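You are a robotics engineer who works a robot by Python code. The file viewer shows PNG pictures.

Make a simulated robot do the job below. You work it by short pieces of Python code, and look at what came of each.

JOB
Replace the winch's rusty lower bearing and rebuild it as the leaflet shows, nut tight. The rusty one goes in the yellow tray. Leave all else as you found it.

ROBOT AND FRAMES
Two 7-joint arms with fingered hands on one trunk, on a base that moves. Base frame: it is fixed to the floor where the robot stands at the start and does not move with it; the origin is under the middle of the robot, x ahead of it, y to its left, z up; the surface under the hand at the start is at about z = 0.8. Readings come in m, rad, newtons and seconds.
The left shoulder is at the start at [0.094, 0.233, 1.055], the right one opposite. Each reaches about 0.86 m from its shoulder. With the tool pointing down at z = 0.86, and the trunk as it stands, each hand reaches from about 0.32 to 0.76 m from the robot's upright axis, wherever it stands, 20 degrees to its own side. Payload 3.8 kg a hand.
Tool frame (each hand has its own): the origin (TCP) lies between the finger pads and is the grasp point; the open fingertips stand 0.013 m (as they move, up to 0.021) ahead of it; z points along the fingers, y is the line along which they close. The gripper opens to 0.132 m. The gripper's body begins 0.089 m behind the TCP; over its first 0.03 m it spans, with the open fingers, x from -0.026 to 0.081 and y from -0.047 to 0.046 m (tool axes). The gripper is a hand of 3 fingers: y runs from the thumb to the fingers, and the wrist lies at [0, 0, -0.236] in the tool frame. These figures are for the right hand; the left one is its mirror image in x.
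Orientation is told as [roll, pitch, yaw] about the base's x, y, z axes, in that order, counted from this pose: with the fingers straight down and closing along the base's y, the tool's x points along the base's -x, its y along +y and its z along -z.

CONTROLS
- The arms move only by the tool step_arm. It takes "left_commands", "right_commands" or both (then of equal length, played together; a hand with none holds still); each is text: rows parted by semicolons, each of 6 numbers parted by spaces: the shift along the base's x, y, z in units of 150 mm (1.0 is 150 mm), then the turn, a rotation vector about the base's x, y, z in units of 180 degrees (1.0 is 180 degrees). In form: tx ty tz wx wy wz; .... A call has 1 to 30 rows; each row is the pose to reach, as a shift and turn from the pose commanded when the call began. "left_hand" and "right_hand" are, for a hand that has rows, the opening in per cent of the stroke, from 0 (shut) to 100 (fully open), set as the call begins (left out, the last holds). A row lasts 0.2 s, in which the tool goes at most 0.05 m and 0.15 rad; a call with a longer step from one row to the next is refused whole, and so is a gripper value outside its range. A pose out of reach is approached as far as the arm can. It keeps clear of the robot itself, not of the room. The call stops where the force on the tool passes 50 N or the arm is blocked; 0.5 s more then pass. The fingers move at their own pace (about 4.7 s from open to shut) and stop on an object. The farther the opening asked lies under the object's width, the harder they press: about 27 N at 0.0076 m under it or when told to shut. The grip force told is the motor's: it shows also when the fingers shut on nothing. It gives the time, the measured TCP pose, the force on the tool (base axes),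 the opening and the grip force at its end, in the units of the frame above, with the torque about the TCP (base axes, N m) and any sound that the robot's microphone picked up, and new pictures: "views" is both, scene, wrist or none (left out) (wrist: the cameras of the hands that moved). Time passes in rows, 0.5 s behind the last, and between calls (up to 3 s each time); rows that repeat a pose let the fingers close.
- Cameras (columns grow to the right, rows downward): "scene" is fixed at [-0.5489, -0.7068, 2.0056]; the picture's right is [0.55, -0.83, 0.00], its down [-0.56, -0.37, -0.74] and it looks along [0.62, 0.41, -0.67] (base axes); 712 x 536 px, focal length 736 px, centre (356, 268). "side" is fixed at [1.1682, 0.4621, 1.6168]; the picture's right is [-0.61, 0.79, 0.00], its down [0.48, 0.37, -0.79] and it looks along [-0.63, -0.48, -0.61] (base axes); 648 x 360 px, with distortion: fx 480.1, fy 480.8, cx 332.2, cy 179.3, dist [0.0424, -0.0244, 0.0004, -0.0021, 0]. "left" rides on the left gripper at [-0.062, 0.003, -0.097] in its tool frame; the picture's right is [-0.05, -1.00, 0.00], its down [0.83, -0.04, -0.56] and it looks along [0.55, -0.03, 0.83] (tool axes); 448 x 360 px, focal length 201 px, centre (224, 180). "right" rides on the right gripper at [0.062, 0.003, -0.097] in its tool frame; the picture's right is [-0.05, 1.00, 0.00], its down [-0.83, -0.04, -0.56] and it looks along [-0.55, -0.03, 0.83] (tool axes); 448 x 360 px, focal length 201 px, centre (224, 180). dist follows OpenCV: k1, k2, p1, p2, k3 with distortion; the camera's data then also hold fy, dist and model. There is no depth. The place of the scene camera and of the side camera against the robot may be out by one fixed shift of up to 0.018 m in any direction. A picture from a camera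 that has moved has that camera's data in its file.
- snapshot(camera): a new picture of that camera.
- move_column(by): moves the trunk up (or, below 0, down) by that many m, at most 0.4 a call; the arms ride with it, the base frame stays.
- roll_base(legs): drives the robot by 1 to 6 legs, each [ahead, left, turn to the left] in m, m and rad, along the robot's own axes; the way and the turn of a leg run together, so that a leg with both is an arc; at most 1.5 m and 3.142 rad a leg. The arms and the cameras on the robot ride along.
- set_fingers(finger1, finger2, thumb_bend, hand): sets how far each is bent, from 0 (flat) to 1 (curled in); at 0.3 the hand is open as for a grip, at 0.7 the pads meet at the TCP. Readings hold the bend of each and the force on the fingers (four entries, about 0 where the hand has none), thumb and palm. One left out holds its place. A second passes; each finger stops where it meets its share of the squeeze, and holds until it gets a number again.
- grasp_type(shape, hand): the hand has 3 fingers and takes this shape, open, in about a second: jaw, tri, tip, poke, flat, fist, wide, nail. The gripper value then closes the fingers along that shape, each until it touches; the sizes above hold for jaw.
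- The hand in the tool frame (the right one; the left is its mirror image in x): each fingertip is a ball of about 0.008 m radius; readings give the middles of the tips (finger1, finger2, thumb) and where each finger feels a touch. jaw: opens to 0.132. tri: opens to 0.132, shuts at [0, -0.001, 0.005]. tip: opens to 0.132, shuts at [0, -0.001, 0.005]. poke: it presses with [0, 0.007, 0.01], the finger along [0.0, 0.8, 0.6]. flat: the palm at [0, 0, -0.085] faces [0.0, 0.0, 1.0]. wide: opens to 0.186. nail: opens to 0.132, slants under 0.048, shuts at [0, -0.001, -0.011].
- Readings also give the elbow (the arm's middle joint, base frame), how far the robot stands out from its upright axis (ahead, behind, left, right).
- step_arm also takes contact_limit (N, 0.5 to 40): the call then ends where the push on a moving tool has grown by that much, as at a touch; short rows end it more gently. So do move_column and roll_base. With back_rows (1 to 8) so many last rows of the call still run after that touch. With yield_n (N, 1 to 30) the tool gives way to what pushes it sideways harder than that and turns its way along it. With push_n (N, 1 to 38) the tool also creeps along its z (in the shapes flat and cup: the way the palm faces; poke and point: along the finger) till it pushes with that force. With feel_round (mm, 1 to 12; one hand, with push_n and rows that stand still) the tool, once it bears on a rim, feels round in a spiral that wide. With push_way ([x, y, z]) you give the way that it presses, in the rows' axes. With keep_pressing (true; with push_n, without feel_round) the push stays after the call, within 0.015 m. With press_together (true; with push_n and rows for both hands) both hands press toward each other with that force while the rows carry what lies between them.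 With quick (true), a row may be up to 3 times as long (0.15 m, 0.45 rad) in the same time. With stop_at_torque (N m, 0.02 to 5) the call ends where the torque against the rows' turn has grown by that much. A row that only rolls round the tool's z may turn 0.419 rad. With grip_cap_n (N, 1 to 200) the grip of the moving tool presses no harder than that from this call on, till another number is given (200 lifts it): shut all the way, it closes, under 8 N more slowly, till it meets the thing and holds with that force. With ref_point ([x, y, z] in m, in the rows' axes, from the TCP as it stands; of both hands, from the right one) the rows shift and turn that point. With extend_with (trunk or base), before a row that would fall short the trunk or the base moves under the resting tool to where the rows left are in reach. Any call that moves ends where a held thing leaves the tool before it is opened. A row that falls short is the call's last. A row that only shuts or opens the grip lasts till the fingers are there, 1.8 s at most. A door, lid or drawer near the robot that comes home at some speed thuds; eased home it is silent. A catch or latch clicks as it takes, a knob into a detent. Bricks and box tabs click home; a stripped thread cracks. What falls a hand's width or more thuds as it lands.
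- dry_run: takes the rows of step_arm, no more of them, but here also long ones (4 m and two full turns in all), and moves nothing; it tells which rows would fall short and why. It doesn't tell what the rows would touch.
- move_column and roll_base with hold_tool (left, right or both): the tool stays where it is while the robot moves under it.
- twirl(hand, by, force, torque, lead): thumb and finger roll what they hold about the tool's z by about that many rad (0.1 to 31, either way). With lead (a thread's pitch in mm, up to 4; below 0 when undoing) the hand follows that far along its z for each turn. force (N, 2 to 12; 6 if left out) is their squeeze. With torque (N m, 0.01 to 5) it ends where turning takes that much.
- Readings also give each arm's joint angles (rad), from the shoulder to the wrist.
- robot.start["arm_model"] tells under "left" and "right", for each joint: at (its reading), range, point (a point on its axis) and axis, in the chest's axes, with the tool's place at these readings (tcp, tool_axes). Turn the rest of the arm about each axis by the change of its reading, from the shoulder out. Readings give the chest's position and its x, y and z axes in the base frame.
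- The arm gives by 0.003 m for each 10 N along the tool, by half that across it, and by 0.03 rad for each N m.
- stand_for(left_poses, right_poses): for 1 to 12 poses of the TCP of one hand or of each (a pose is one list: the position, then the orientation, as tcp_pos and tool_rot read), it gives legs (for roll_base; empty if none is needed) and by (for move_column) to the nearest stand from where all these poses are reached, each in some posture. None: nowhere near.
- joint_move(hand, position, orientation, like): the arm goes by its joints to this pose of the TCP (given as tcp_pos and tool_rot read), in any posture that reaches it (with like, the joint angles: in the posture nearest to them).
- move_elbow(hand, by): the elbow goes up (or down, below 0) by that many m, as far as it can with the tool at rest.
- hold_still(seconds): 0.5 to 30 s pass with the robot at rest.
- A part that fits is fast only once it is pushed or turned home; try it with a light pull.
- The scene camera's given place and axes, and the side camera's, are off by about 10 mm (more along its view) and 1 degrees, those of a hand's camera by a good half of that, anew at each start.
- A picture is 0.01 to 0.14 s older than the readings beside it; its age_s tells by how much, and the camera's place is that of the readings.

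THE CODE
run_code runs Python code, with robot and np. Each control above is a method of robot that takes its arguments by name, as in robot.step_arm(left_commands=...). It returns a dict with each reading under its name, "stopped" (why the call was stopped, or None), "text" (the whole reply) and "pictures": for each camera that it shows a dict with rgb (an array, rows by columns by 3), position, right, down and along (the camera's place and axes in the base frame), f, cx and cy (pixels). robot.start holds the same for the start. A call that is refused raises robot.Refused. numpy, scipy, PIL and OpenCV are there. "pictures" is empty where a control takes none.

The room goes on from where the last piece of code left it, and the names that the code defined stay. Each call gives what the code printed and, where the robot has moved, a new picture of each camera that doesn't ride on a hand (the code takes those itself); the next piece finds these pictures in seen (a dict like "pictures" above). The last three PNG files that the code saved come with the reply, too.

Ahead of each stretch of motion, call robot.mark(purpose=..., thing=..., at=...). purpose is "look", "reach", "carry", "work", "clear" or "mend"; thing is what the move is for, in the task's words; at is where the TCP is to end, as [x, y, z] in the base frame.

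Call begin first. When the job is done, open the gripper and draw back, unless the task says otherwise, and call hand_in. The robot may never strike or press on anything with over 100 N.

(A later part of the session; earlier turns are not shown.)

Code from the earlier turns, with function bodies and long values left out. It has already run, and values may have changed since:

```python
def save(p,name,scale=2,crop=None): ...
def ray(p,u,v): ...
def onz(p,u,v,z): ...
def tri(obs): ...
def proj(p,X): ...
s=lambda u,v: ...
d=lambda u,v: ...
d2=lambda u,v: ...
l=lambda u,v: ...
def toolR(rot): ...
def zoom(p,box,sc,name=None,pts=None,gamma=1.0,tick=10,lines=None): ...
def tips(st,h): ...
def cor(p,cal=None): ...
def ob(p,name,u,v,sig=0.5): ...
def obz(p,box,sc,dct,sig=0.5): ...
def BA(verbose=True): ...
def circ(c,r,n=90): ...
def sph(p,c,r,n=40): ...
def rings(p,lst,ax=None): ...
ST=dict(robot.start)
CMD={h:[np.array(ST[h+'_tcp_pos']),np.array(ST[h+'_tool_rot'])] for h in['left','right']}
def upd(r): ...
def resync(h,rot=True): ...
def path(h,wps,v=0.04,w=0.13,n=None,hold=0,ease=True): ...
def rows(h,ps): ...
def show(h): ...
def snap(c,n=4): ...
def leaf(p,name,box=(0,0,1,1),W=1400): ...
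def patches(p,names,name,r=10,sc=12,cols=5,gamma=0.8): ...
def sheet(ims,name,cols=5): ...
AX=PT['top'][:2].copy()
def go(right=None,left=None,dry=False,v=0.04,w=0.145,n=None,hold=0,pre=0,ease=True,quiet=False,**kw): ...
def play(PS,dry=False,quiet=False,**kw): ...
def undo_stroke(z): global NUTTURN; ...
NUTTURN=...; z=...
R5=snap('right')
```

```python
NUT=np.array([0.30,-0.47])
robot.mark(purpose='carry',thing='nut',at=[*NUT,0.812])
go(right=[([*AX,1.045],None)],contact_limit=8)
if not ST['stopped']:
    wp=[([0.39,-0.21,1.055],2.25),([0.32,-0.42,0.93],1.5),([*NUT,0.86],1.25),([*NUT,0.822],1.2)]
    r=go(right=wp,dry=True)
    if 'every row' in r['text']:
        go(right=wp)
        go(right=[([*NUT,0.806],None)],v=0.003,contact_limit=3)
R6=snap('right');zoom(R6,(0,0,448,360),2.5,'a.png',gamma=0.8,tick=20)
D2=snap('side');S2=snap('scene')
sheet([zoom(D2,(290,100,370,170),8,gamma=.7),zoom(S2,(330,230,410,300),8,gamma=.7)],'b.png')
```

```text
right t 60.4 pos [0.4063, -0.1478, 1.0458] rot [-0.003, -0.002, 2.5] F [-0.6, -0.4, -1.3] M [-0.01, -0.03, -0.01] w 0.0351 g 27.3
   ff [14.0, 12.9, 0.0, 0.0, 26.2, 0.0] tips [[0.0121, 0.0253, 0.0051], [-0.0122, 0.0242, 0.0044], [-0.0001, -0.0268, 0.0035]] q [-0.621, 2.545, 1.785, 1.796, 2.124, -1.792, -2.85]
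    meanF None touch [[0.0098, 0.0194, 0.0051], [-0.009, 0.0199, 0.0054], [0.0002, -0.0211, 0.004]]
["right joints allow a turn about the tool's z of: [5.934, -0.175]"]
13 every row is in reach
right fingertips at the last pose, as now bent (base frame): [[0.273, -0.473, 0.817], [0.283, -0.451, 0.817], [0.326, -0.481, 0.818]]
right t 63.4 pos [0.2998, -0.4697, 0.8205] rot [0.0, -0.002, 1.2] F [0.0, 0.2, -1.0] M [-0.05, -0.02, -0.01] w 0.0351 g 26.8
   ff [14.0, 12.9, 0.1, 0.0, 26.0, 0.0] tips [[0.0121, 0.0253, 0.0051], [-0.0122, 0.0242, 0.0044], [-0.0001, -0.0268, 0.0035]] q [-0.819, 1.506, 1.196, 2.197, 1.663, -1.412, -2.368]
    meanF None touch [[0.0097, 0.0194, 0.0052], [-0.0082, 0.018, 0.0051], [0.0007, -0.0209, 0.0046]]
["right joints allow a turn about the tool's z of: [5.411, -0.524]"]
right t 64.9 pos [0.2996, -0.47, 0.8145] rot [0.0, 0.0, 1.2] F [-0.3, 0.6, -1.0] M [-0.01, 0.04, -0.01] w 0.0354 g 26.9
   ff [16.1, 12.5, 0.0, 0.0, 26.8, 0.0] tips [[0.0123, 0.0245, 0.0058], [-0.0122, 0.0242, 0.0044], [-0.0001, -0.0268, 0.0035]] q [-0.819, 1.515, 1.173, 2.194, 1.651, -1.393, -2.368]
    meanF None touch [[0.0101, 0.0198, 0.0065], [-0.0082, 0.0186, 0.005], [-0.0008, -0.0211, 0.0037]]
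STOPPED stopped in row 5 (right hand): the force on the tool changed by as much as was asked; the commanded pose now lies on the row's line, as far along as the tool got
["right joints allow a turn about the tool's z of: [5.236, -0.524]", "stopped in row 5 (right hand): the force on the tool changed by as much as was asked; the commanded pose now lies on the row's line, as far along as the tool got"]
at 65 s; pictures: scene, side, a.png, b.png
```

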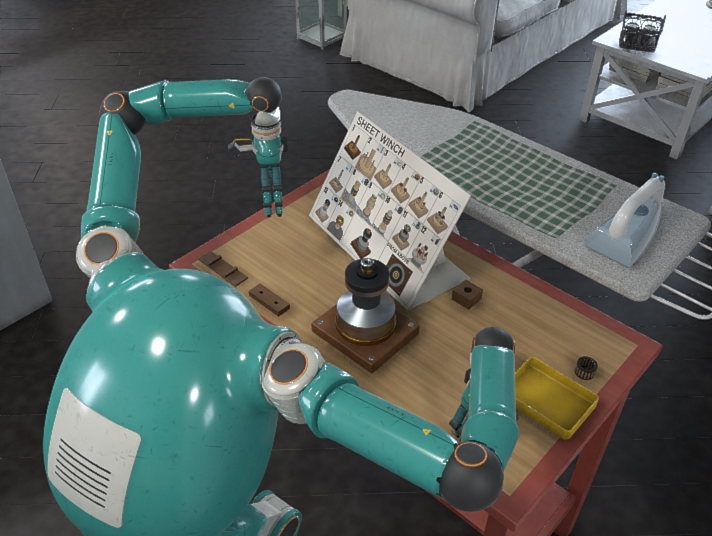

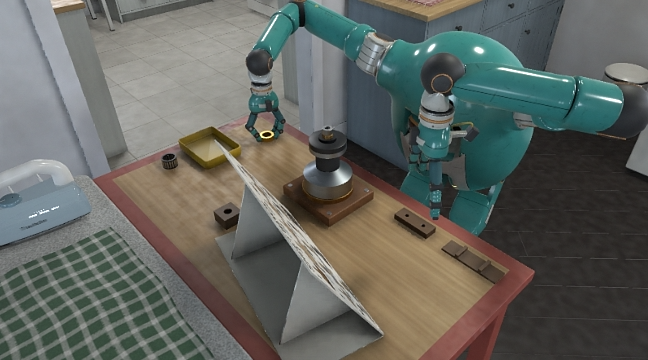

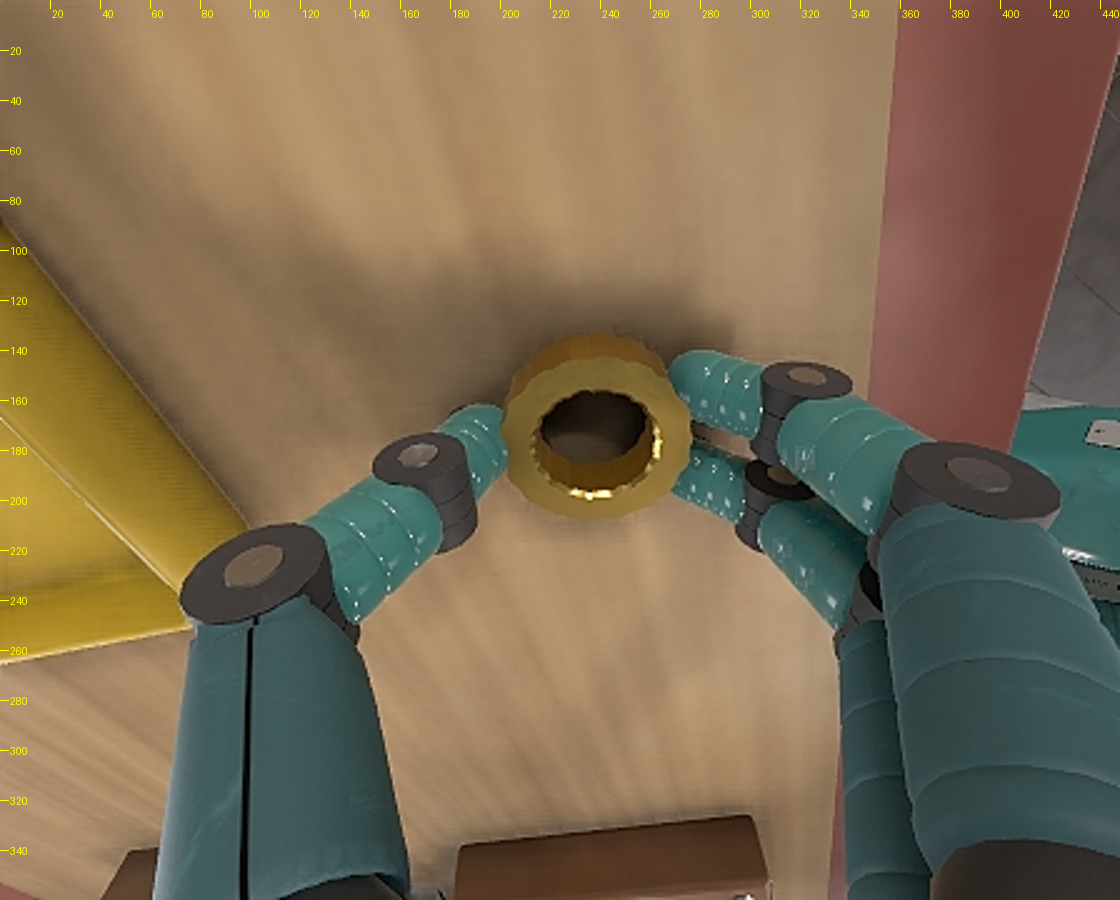

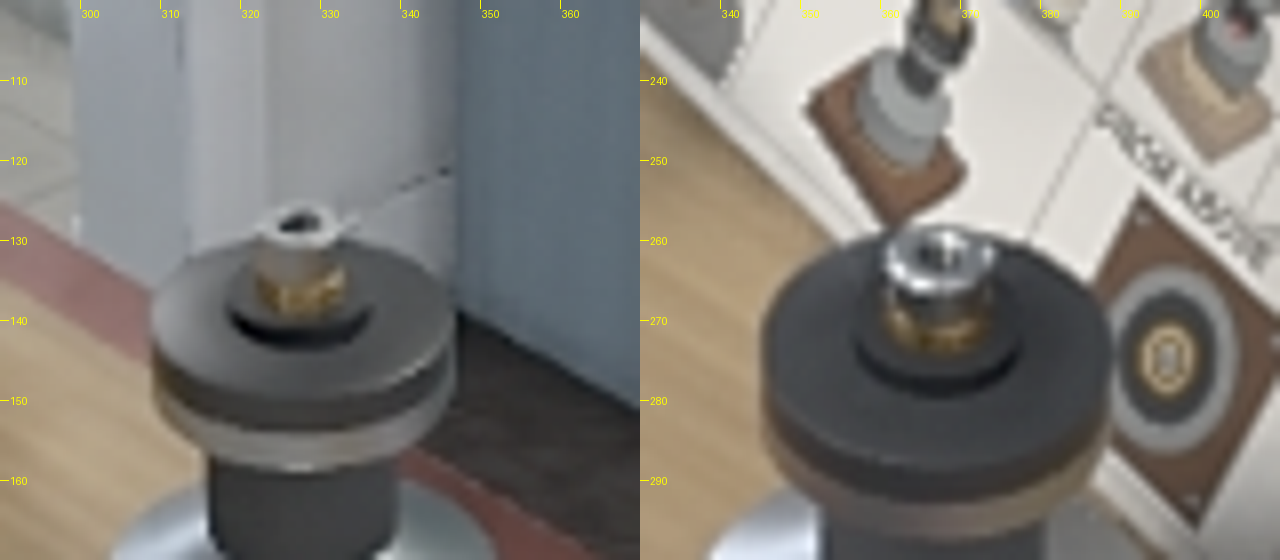

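```python
CMD['right']=[np.array([*NUT,0.814]),np.array([0,0,1.2])]
def play(PS,dry=False,quiet=False,**kw):
    a={h+'_commands':rows(h,ps) for h,ps in PS.items()}
    if dry:
        r=robot.dry_run(**a);print(len(list(PS.values())[0]),r['text'].split('\n')[0] if 'every row' in r['text'] else r['text']);return r
    for h in PS: ST.pop(h+'_mean force',None);ST.pop(h+'_touch',None)
    r=upd(robot.step_arm(**a,**kw))
    for h,ps in PS.items():
        full=np.vstack([np.r_[CMD[h][0],CMD[h][1]],ps])
        CMD[h]=[ps[-1,:3].copy(),ps[-1,3:].copy()]
        if 'yield_n' in kw or 'feel_round' in kw: resync(h)
        elif r['stopped']:
            s_=np.linspace(0,len(full)-1,3000);F=np.stack([np.interp(s_,np.arange(len(full)),full[:,i]) for i in range(6)],1)
            dy=(F[:,5]-ST[h+'_tool_rot'][2]+np.pi)%(2*np.pi)-np.pi
            i=np.argmin(((F[:,:3]-ST[h+'_tcp_pos'])**2).sum(1)+(0.1*dy)**2)
            CMD[h]=[F[i,:3].copy(),F[i,3:].copy()]
        if 'push_n' in kw: CMD[h][0][2]=ST[h+'_tcp_pos'][2]
        if not quiet: show(h);print('    cmd',CMD[h][0].round(4),'meanF',ST.get(h+'_mean force'),'touch',ST.get(h+'_touch'))
    if r['stopped']: print('STOPPED',r['stopped'])
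    extra=[ln for ln in r['text'].split('\n') if not ln.startswith(('left_','right_','time','trunk','robot x','stands','chest','stopped in')) and not('joints allow' in ln)]
    if extra: print(extra)
    return r
def safe(**kw):
    k2={k:v for k,v in kw.items() if k in('right','left','v','w','n','pre','hold')}
    r=go(dry=True,**k2)
    assert 'every row' in r['text']
    r=go(**kw);assert not r['stopped'];return r
mod=[(0.0125,1.010),(0.022,0.986),(0.022,0.979),(0.045,0.979),(0.045,0.967),(0.045,0.955),(0.029,0.905),(0.062,0.884),(0.062,0.84)]
sheet([zoom(D2,(300,115,355,175),12,gamma=.7,lines=rings(D2,mod)),zoom(S2,(340,250,395,310),12,gamma=.7,lines=rings(S2,mod))],'b.png')
robot.mark(purpose='clear',thing='nut',at=[*NUT,0.86])
go(right=[(None,None)],right_hand=42,quiet=True)
robot.mark(purpose='reach',thing='cap',at=[*AX,0.979])
safe(right=[([*NUT,0.87],1.2),([0.33,-0.38,1.0],1.2),([0.39,-0.2,1.05],1.2),([*AX,1.04],1.2),([*AX,1.01],1.2)],right_hand=84)
R7=snap('right');zoom(R7,(100,40,380,260),4,'a.png',gamma=0.6,tick=20,lines=rings(R7,mod[:4]))
```

```text
14 every row is in reach
right t 69.4 pos [0.4064, -0.1491, 1.0114] rot [0.0, 0.0, 1.2] F [-0.1, 0.0, 0.5] M [0.02, -0.01, 0.01] w 0.1112 g 0.1
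   ff [0.0, 0.0, 0.1, 0.0, 0.0, 0.0] tips [[0.0117, 0.0632, 0.0051], [-0.0117, 0.063, 0.0059], [0.0009, -0.0649, 0.0047]] q [-0.606, 2.52, 1.676, 1.878, 2.108, -1.681, -1.552]
    cmd [ 0.406  -0.1484  1.01  ] meanF None touch None
at 69 s; pictures: scene, side, b.png, a.png
```

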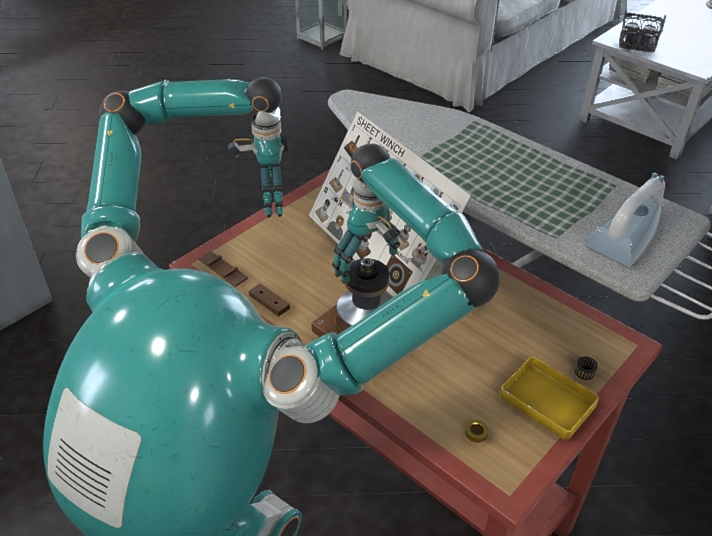

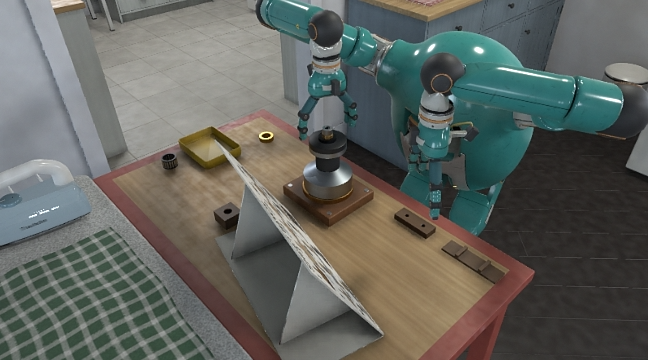

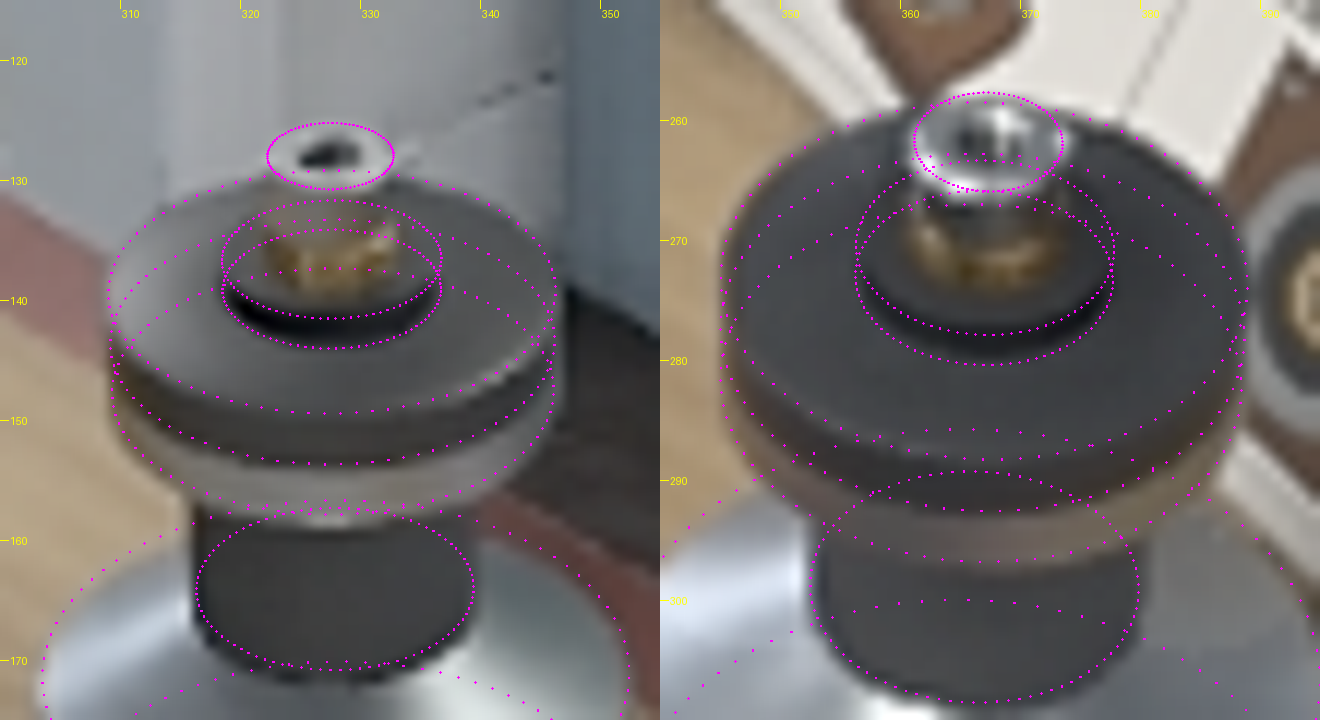

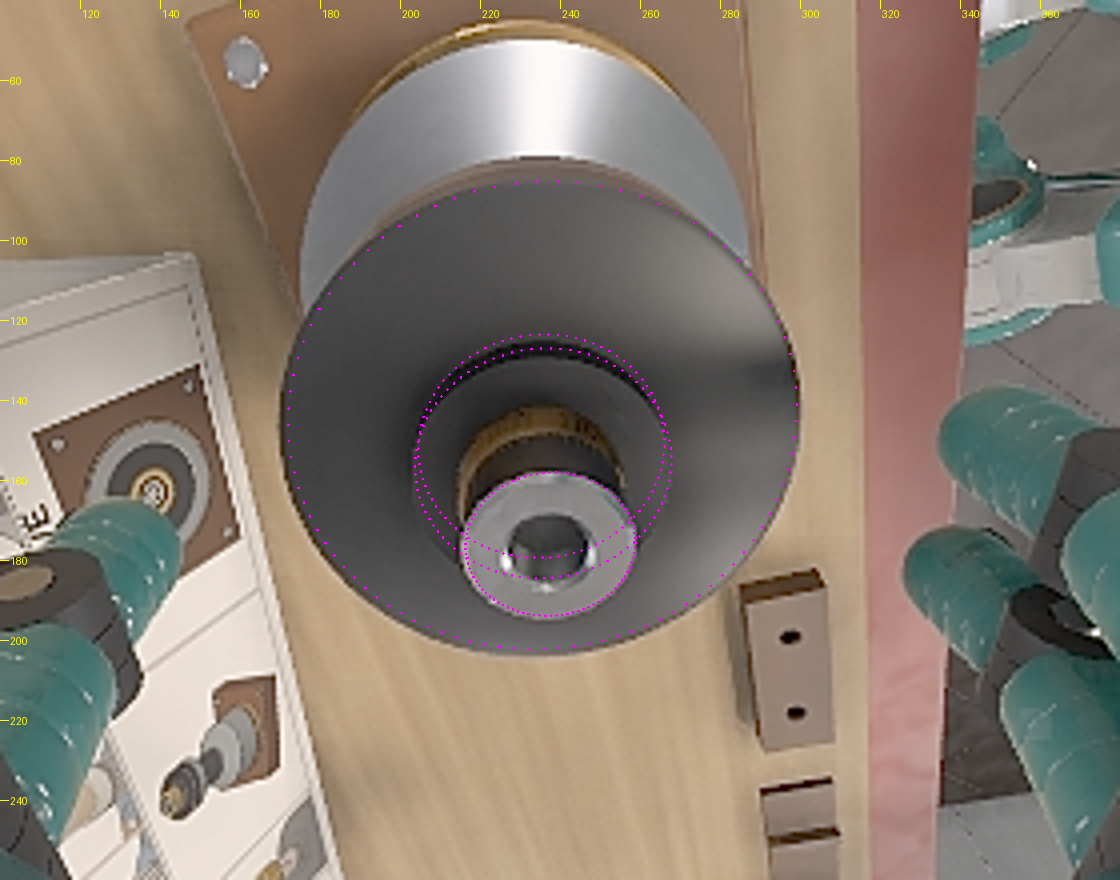

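```python
go(right=[([*AX,0.9792],None)],v=0.015,right_hand=77,quiet=True)
go(right=[(None,None)],right_hand=0,grip_cap_n=14,hold=1)
Rcap=snap('right')
CAP=np.array([0.30,-0.36])
robot.mark(purpose='carry',thing='cap',at=[*CAP,0.814])
go(right=[([*AX,1.04],None)],v=0.01,contact_limit=7,hold=2)
R8=snap('right');sheet([zoom(Rcap,(100,40,380,260),2.5,gamma=0.6,tick=20),zoom(R8,(100,40,380,260),2.5,gamma=0.6,tick=20)],'a.png')
D2=snap('side');S2=snap('scene')
sheet([zoom(D2,(290,90,370,170),8,gamma=.7),zoom(S2,(330,225,410,305),8,gamma=.7)],'b.png')
```

```text
right t 72.0 pos [0.4059, -0.1493, 0.9813] rot [-0.001, -0.002, 1.2] F [-0.7, 0.2, 0.0] M [0.02, 0.02, 0.0] w 0.0824 g 14.5
   ff [7.2, 7.2, 0.1, 0.1, 14.0, 0.0] tips [[0.0121, 0.0486, 0.0057], [-0.012, 0.0504, 0.005], [-0.0004, -0.052, 0.0041]] q [-0.642, 2.51, 1.635, 1.937, 2.066, -1.606, -1.539]
    cmd [ 0.406  -0.1484  0.9792] meanF [-0.24, -0.4, 0.12] touch [[0.0094, 0.0423, 0.0052], [-0.0103, 0.044, 0.0048], [0.0004, -0.0458, 0.0041]]
right t 75.1 pos [0.4074, -0.1481, 1.0425] rot [-0.001, -0.001, 1.202] F [-0.2, 0.0, -1.6] M [0.0, 0.01, 0.0] w 0.082 g 13.5
   ff [7.1, 7.3, 0.0, 0.1, 14.4, 0.1] tips [[0.0119, 0.048, 0.0048], [-0.0118, 0.0489, 0.0048], [-0.0004, -0.052, 0.0041]] q [-0.559, 2.538, 1.693, 1.806, 2.147, -1.747, -1.571]
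    cmd [ 0.406  -0.1484  1.04  ] meanF [0.35, 0.07, -0.7] touch [[0.0087, 0.0431, 0.0057], [-0.0101, 0.0438, 0.0044], [-0.0002, -0.0466, 0.0038]]
at 75 s; pictures: scene, side, a.png, b.png
```

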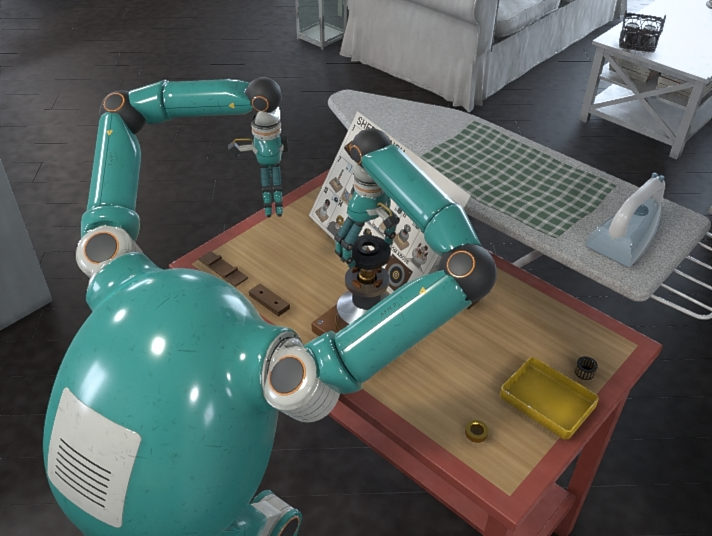

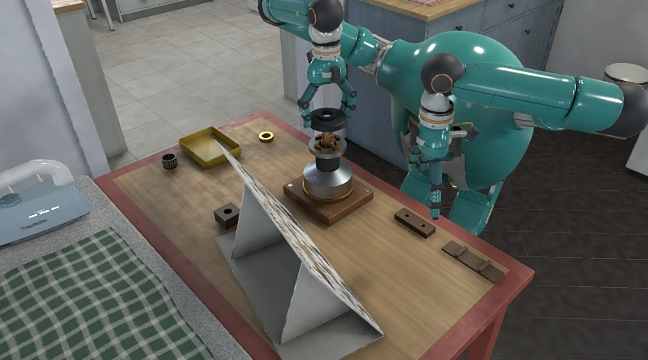

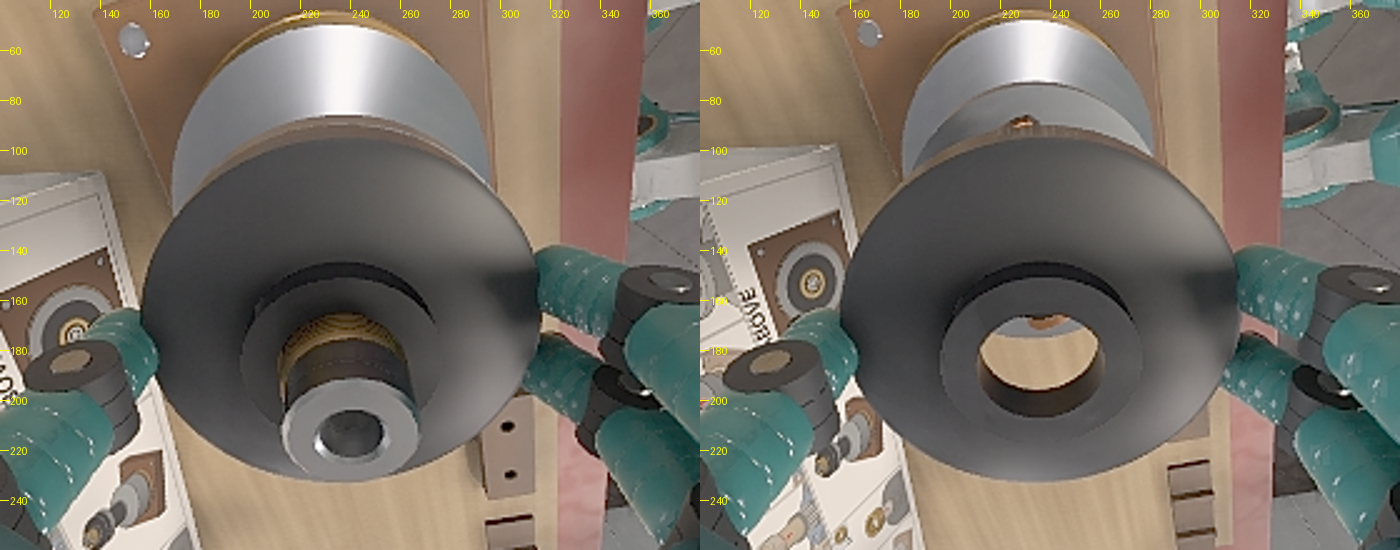

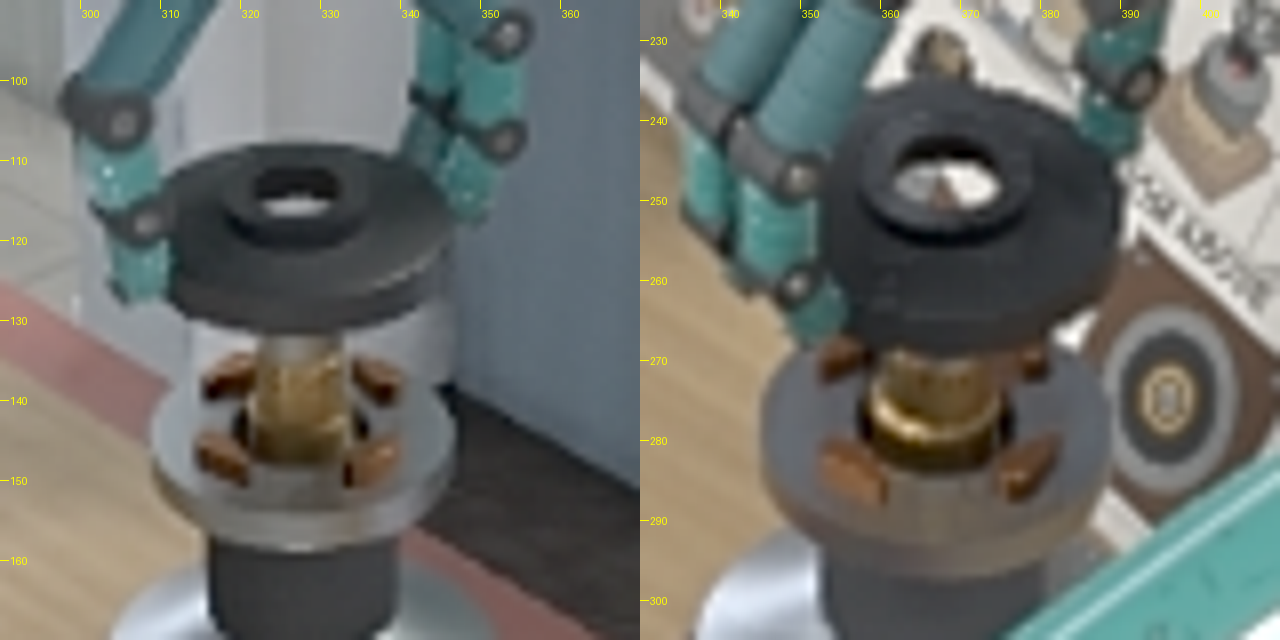

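```python
safe(right=[([0.385,-0.23,1.04],1.2),([0.31,-0.345,0.94],1.2),([*CAP,0.87],1.2),([*CAP,0.822],1.2)],quiet=True)
go(right=[([*CAP,0.806],None)],v=0.002,contact_limit=3)
CAPZ=CMD['right'][0][2]
R9=snap('right');D3=snap('side',8);S3=snap('scene',8)
zoom(R9,(100,40,380,260),2.5,'a.png',gamma=0.6,tick=20)
sheet([zoom(D3,(300,115,355,170),12,gamma=.7),zoom(S3,(340,250,395,305),12,gamma=.7)],'b.png')
go(right=[([*CAP,0.88],1.2),([0.39,-0.2,1.05],1.2),([*AX,0.965],1.2),([*AX,1.17],1.2),([0.46,-0.35,1.16],1.2)],v=0.05,dry=True)
```

```text
11 every row is in reach
right t 79.7 pos [0.3014, -0.3609, 0.8138] rot [0.0, -0.001, 1.201] F [-0.1, -0.2, 0.8] M [-0.03, 0.08, 0.03] w 0.0815 g 14.2
   ff [7.6, 7.4, 0.1, 0.1, 13.9, 0.1] tips [[0.0119, 0.048, 0.0048], [-0.0118, 0.0489, 0.0048], [-0.0004, -0.052, 0.0041]] q [-0.831, 1.724, 1.213, 2.424, 1.641, -1.326, -1.939]
    cmd [ 0.3    -0.36    0.8138] meanF None touch [[0.0097, 0.0442, 0.0059], [-0.0099, 0.0442, 0.0065], [0.0002, -0.0458, 0.0038]]
STOPPED stopped in row 7 (right hand): the force on the tool changed by as much as was asked; the commanded pose now lies on the row's line, as far along as the tool got
18 right hand would fall short: row 12, 13, 14 (row 12: joint 2 at its end (1 is at the shoulder); short by 0.024 m and 0.0 rad; another posture of the arm reaches the last pose; with extend_with the robot looks for a place from which the rows are in reach)
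right fingertips at the last pose, as now bent (base frame): [[0.412, -0.345, 1.155], [0.42, -0.322, 1.155], [0.509, -0.37, 1.156]]
at 80 s; pictures: scene, side, a.png, b.png
```

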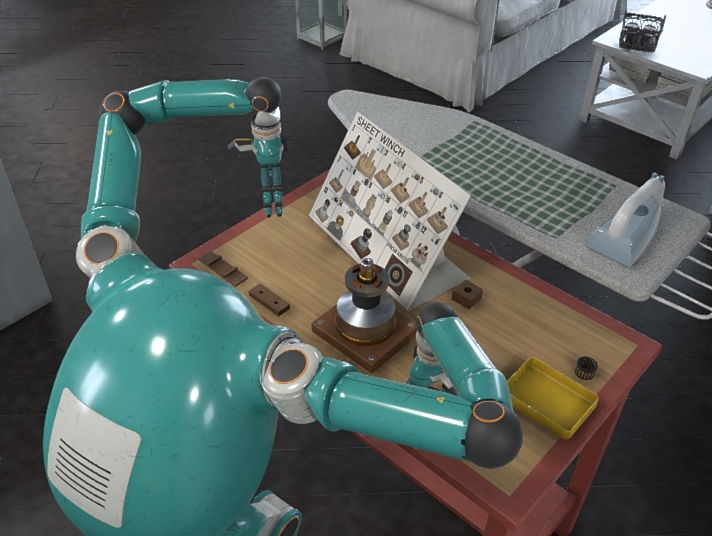

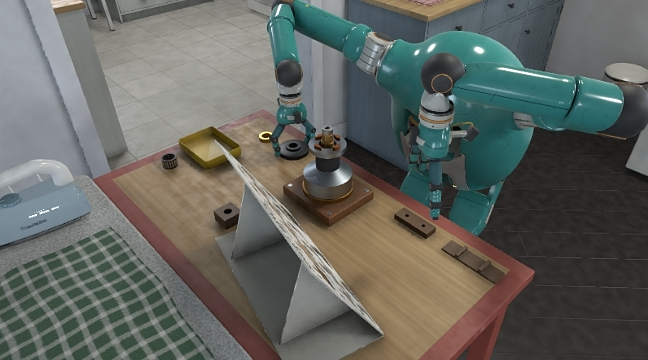

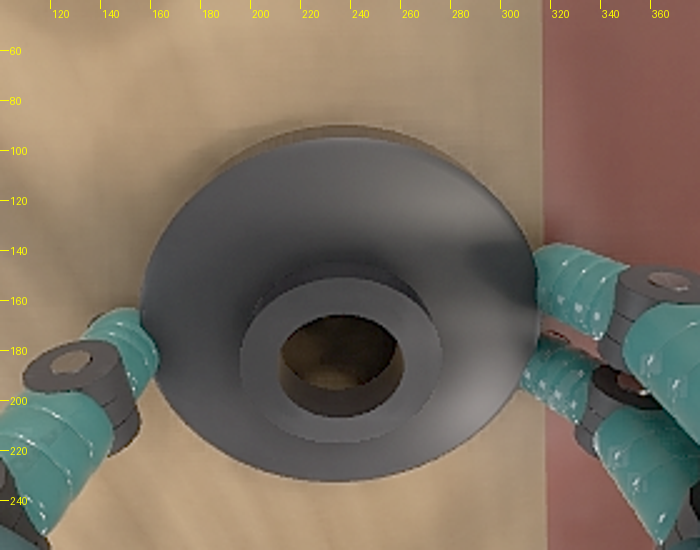

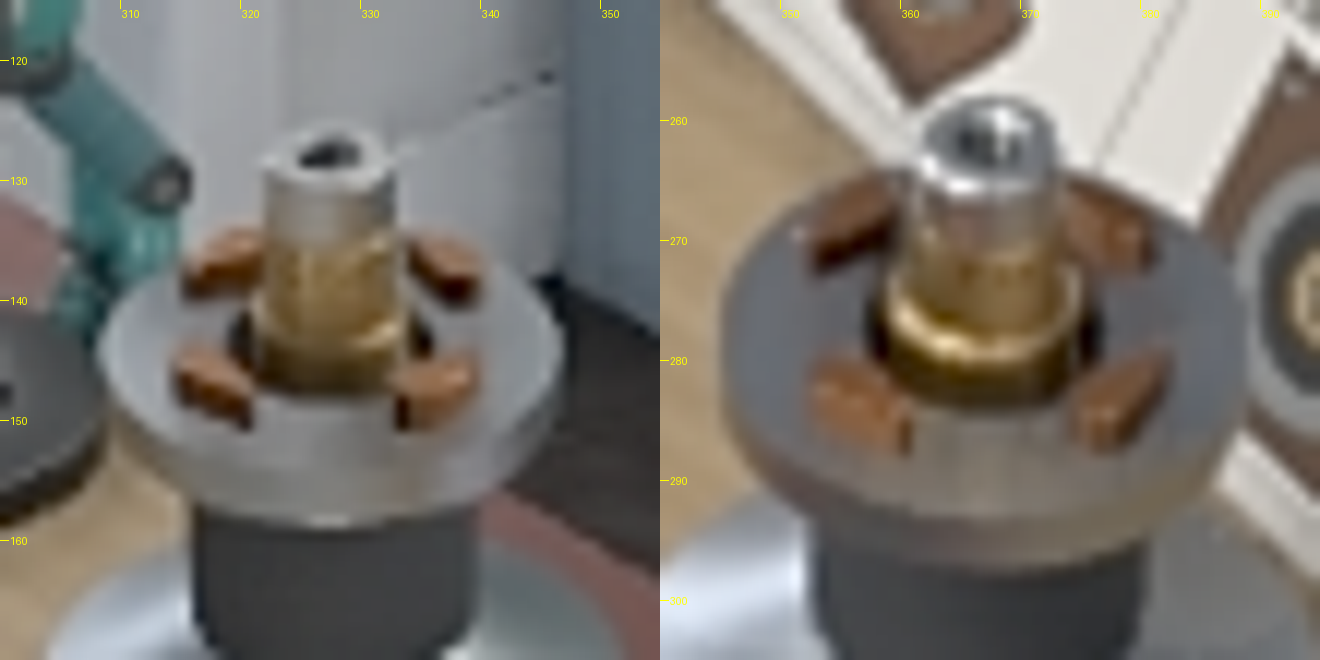

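```python
sheet([zoom(S3,(565,345,610,390),14,gamma=.6,tick=5),zoom(D3,(150,140,195,185),14,gamma=.6,tick=5)],'b.png')
print(tri([(cor(S3),587,363),(cor(D3),169,157)]))
poses=[[*AX,1.165,0,0,1.2],[*AX,0.89,0,0,1.2],[0.56,-0.59,0.82,0,0,0],[0.46,-0.35,0.925,0,0,1.2],[*NUT,0.813,0,0,1.2]]
print(robot.stand_for(right_poses=poses)['text'])
for uv in [(532,357),(599,396),(568,434),(501,388)]: print(onz(cor(S3),*uv,0.828))
```

```text
(array([ 0.5669, -0.5937,  0.8278]), [0.0004, 0.0004])
legs: [[0.075, -0.075, 0.0], [0.0, 0.0, 0.262]]
by: 0.1
[ 0.51883343 -0.49128819  0.828     ]
[ 0.49707638 -0.64396082  0.828     ]
[ 0.37597698 -0.62490215  0.828     ]
[ 0.40715116 -0.47131972  0.828     ]
at 80 s; pictures: scene, side, b.png
```

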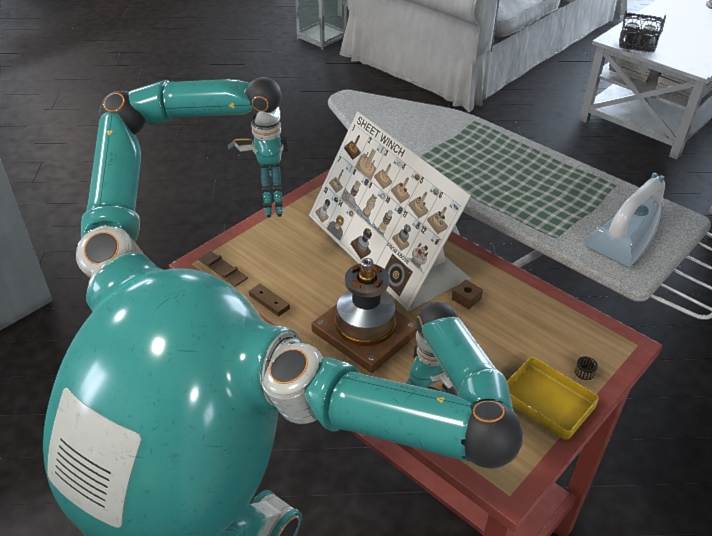

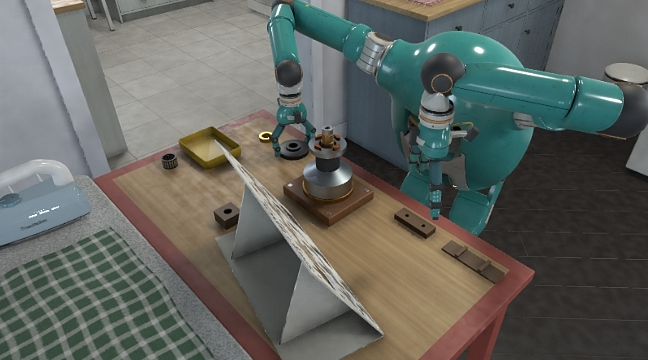

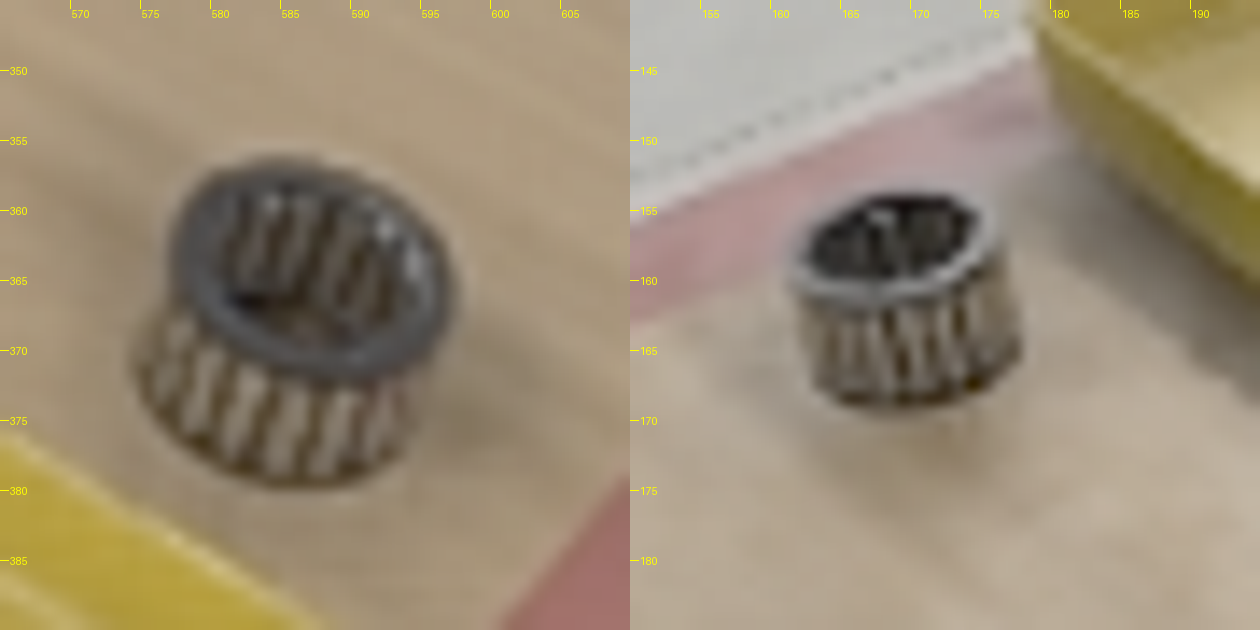

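```python
NEW=np.array([0.5665,-0.594])
for ps in [[[*AX,1.155,0,0,1.2],[0.46,-0.35,0.925,0,0,1.2]],[[*NEW,0.825,0,0,0]],[[*AX,1.155,0,0,1.2],[*NEW,0.825,0,0,0]]]:
    print(robot.stand_for(right_poses=ps)['text'])
for yaw in [1.2,0,-1.2]:
    go(right=[([*CAP,0.88],1.2),([0.39,-0.2,1.05],yaw),([*AX,0.965],yaw),([*AX,1.15],yaw),([0.46,-0.35,1.15],yaw)],v=0.04,w=0.4,dry=True)
go(right=[([*CAP,0.9],1.2),([*NEW,0.9],0),([*NEW,0.82],0)],v=0.04,w=0.4,dry=True)
```

```text
legs: []
by: 0.0
legs: [[0.075, -0.15, 0.0]]
by: 0.0
legs: [[0.075, -0.15, 0.0]]
by: 0.0
22 right hand would fall short: row 15, 16 (row 15: joint 2 at its end (1 is at the shoulder); short by 0.025 m and 0.0 rad; another posture of the arm reaches the last pose; with extend_with the robot looks for a place from which the rows are in reach)
right fingertips at the last pose, as now bent (base frame): [[0.412, -0.345, 1.145], [0.42, -0.322, 1.145], [0.509, -0.37, 1.146]]
22 right hand would fall short: row 15, 16, 17 (row 15: joint 2 at its end (1 is at the shoulder); short by 0.019 m and 0.017 rad; another posture of the arm reaches the last pose; with extend_with the robot looks for a place from which the rows are in reach)
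right fingertips at the last pose, as now bent (base frame): [[0.449, -0.303, 1.145], [0.473, -0.302, 1.145], [0.461, -0.403, 1.146]]
22 right hand would fall short: row 15, 16, 17 (row 15: joint 2 at its end (1 is at the shoulder); short by 0.026 m and 0.0 rad; another posture of the arm reaches the last pose; with extend_with the robot looks for a place from which the rows are in reach)
right fingertips at the last pose, as now bent (base frame): [[0.501, -0.322, 1.145], [0.511, -0.344, 1.145], [0.412, -0.37, 1.146]]
15 every row is in reach
at 80 s; pictures: scene, side
```

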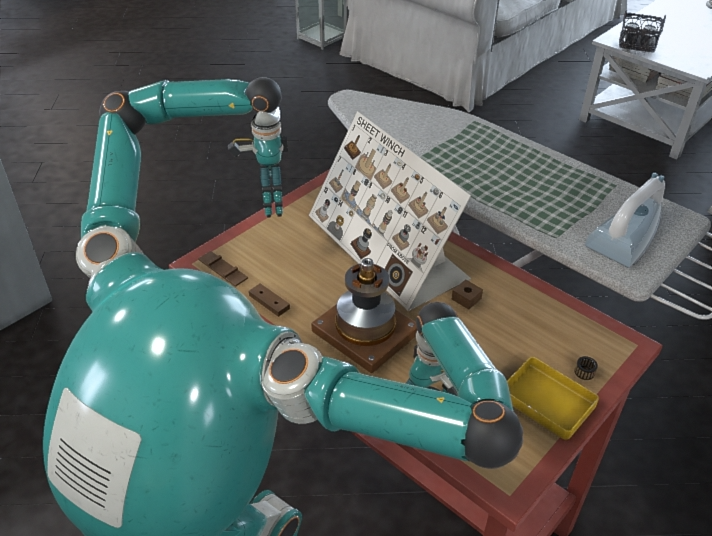

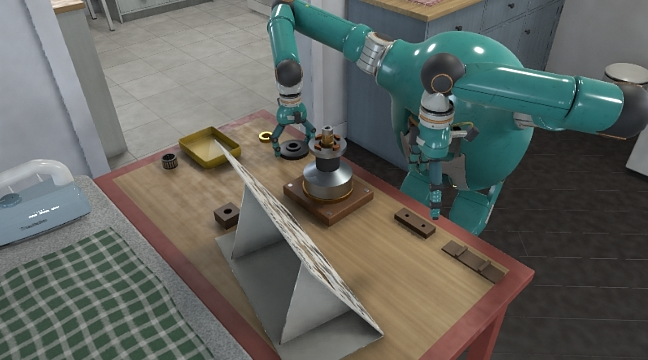

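```python
robot.mark(purpose='clear',thing='cap',at=[*CAP,0.894])
go(right=[(None,None)],right_hand=80,quiet=True)
r=upd(robot.move_column(by=0.08));print(r['text'])
for h in CMD: resync(h)
print(CMD)
go(right=[([0.32,-0.32,0.99],1.2),([0.39,-0.2,1.05],1.2),([*AX,1.04],1.2),([*AX,0.965],1.2),([*AX,1.165],1.2),([0.46,-0.35,1.15],1.2),([0.46,-0.35,0.92],1.2)],v=0.04,dry=True)
```

```text
time: 82.6
left_tcp_pos: [0.4805, 0.1501, 1.099]
left_tool_rot: [-0.001, 0.001, 2.3]
left_contact_force: [-0.4, -0.3, 0.4]
left_moment: [-0.03, 0.02, 0.02]
left_width: 0.1321
left_grip_force: 0.0
left_shape: jaw
left_bend: [0.3, 0.3, 0.3]
left_finger forces: [0.1, 0.1, 0.1, 0.0, 0.1, 0.0]
left_fingertips: [[-0.012, 0.0743, 0.0057], [0.0119, 0.0741, 0.0046], [-0.0006, -0.0748, 0.0043]]
left_joint angles: [2.046, 1.073, -1.126, 1.663, -1.248, 1.85, 1.848]
left_elbow: [0.3294, 0.3955, 1.2428]
right_tcp_pos: [0.3012, -0.361, 0.8938]
right_tool_rot: [-0.002, -0.003, 1.201]
right_contact_force: [0.3, 0.0, 0.6]
right_moment: [0.02, 0.03, 0.0]
right_width: 0.1045
right_grip_force: 0.0
right_shape: jaw
right_bend: [0.38, 0.38, 0.39]
right_finger forces: [0.1, 0.0, 0.0, 0.1, 0.0, 0.1]
right_fingertips: [[0.0117, 0.061, 0.0049], [-0.012, 0.0602, 0.0051], [0.0001, -0.0624, 0.0041]]
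right_joint angles: [-0.188, 1.773, 0.44, 2.37, 1.644, -1.363, -1.937]
right_elbow: [0.0838, -0.5575, 1.1878]
trunk travel left (down, up): [-0.428, 0.053]
robot x, y, heading: [-0.0012, 0.0018, 0.001]
stands out: [0.55, 0.28, 0.462, 0.632]
chest position: [0.0219, 0.0009, 1.1325]
chest axes: [[0.9429, 0.0, -0.3331], [0.0, 1.0, 0.0], [0.3331, 0.0, 0.9429]]
{'left': [array([0.4805, 0.1501, 1.099 ]), array([-1.0e-03,  1.0e-03,  2.3e+00])], 'right': [array([ 0.3012, -0.361 ,  0.8938]), array([-0.002, -0.003,  1.201])]}
27 every row is in reach
at 83 s; pictures: scene, side
```

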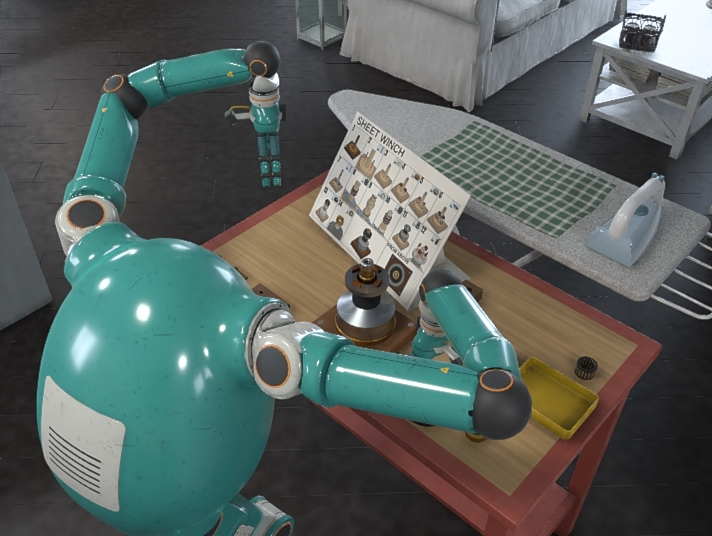

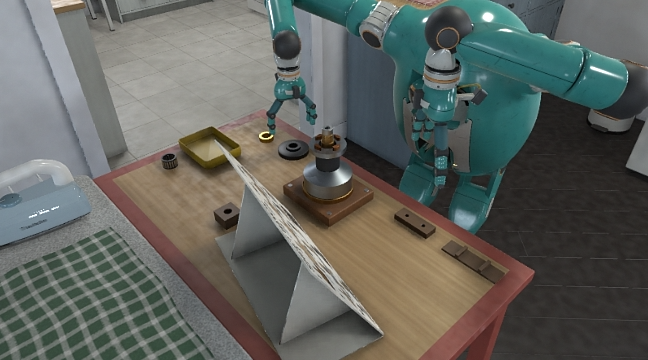

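```python
CMD['right']=[np.array([*CAP,0.8938]),np.array([0,0,1.2])];CMD['left']=[np.array([0.48,0.15,1.1]),np.array([0,0,2.3])]
robot.mark(purpose='reach',thing='drum',at=[*AX,0.962])
safe(right=[([0.32,-0.32,0.99],1.2),([0.39,-0.2,1.05],1.2),([*AX,1.04],1.2),([*AX,0.995],1.2)],right_hand=82)
R10=snap('right',8);zoom(R10,(150,70,320,230),7,'a.png',gamma=0.7,lines=rings(R10,[mod[0],mod[4]]))
```

```text
10 every row is in reach
right t 86.2 pos [0.4067, -0.1502, 0.9952] rot [-0.001, 0.001, 1.202] F [-0.4, 0.3, 0.2] M [0.02, -0.03, -0.04] w 0.1071 g 0.1
   ff [0.0, 0.0, 0.1, 0.0, 0.1, 0.0] tips [[0.0112, 0.062, 0.0051], [-0.0128, 0.0624, 0.0046], [0.0002, -0.064, 0.0039]] q [1.651, 1.082, -0.869, 2.089, 1.737, -1.834, -1.375]
    cmd [ 0.406  -0.1484  0.995 ] meanF None touch None
at 86 s; pictures: scene, side, a.png
```

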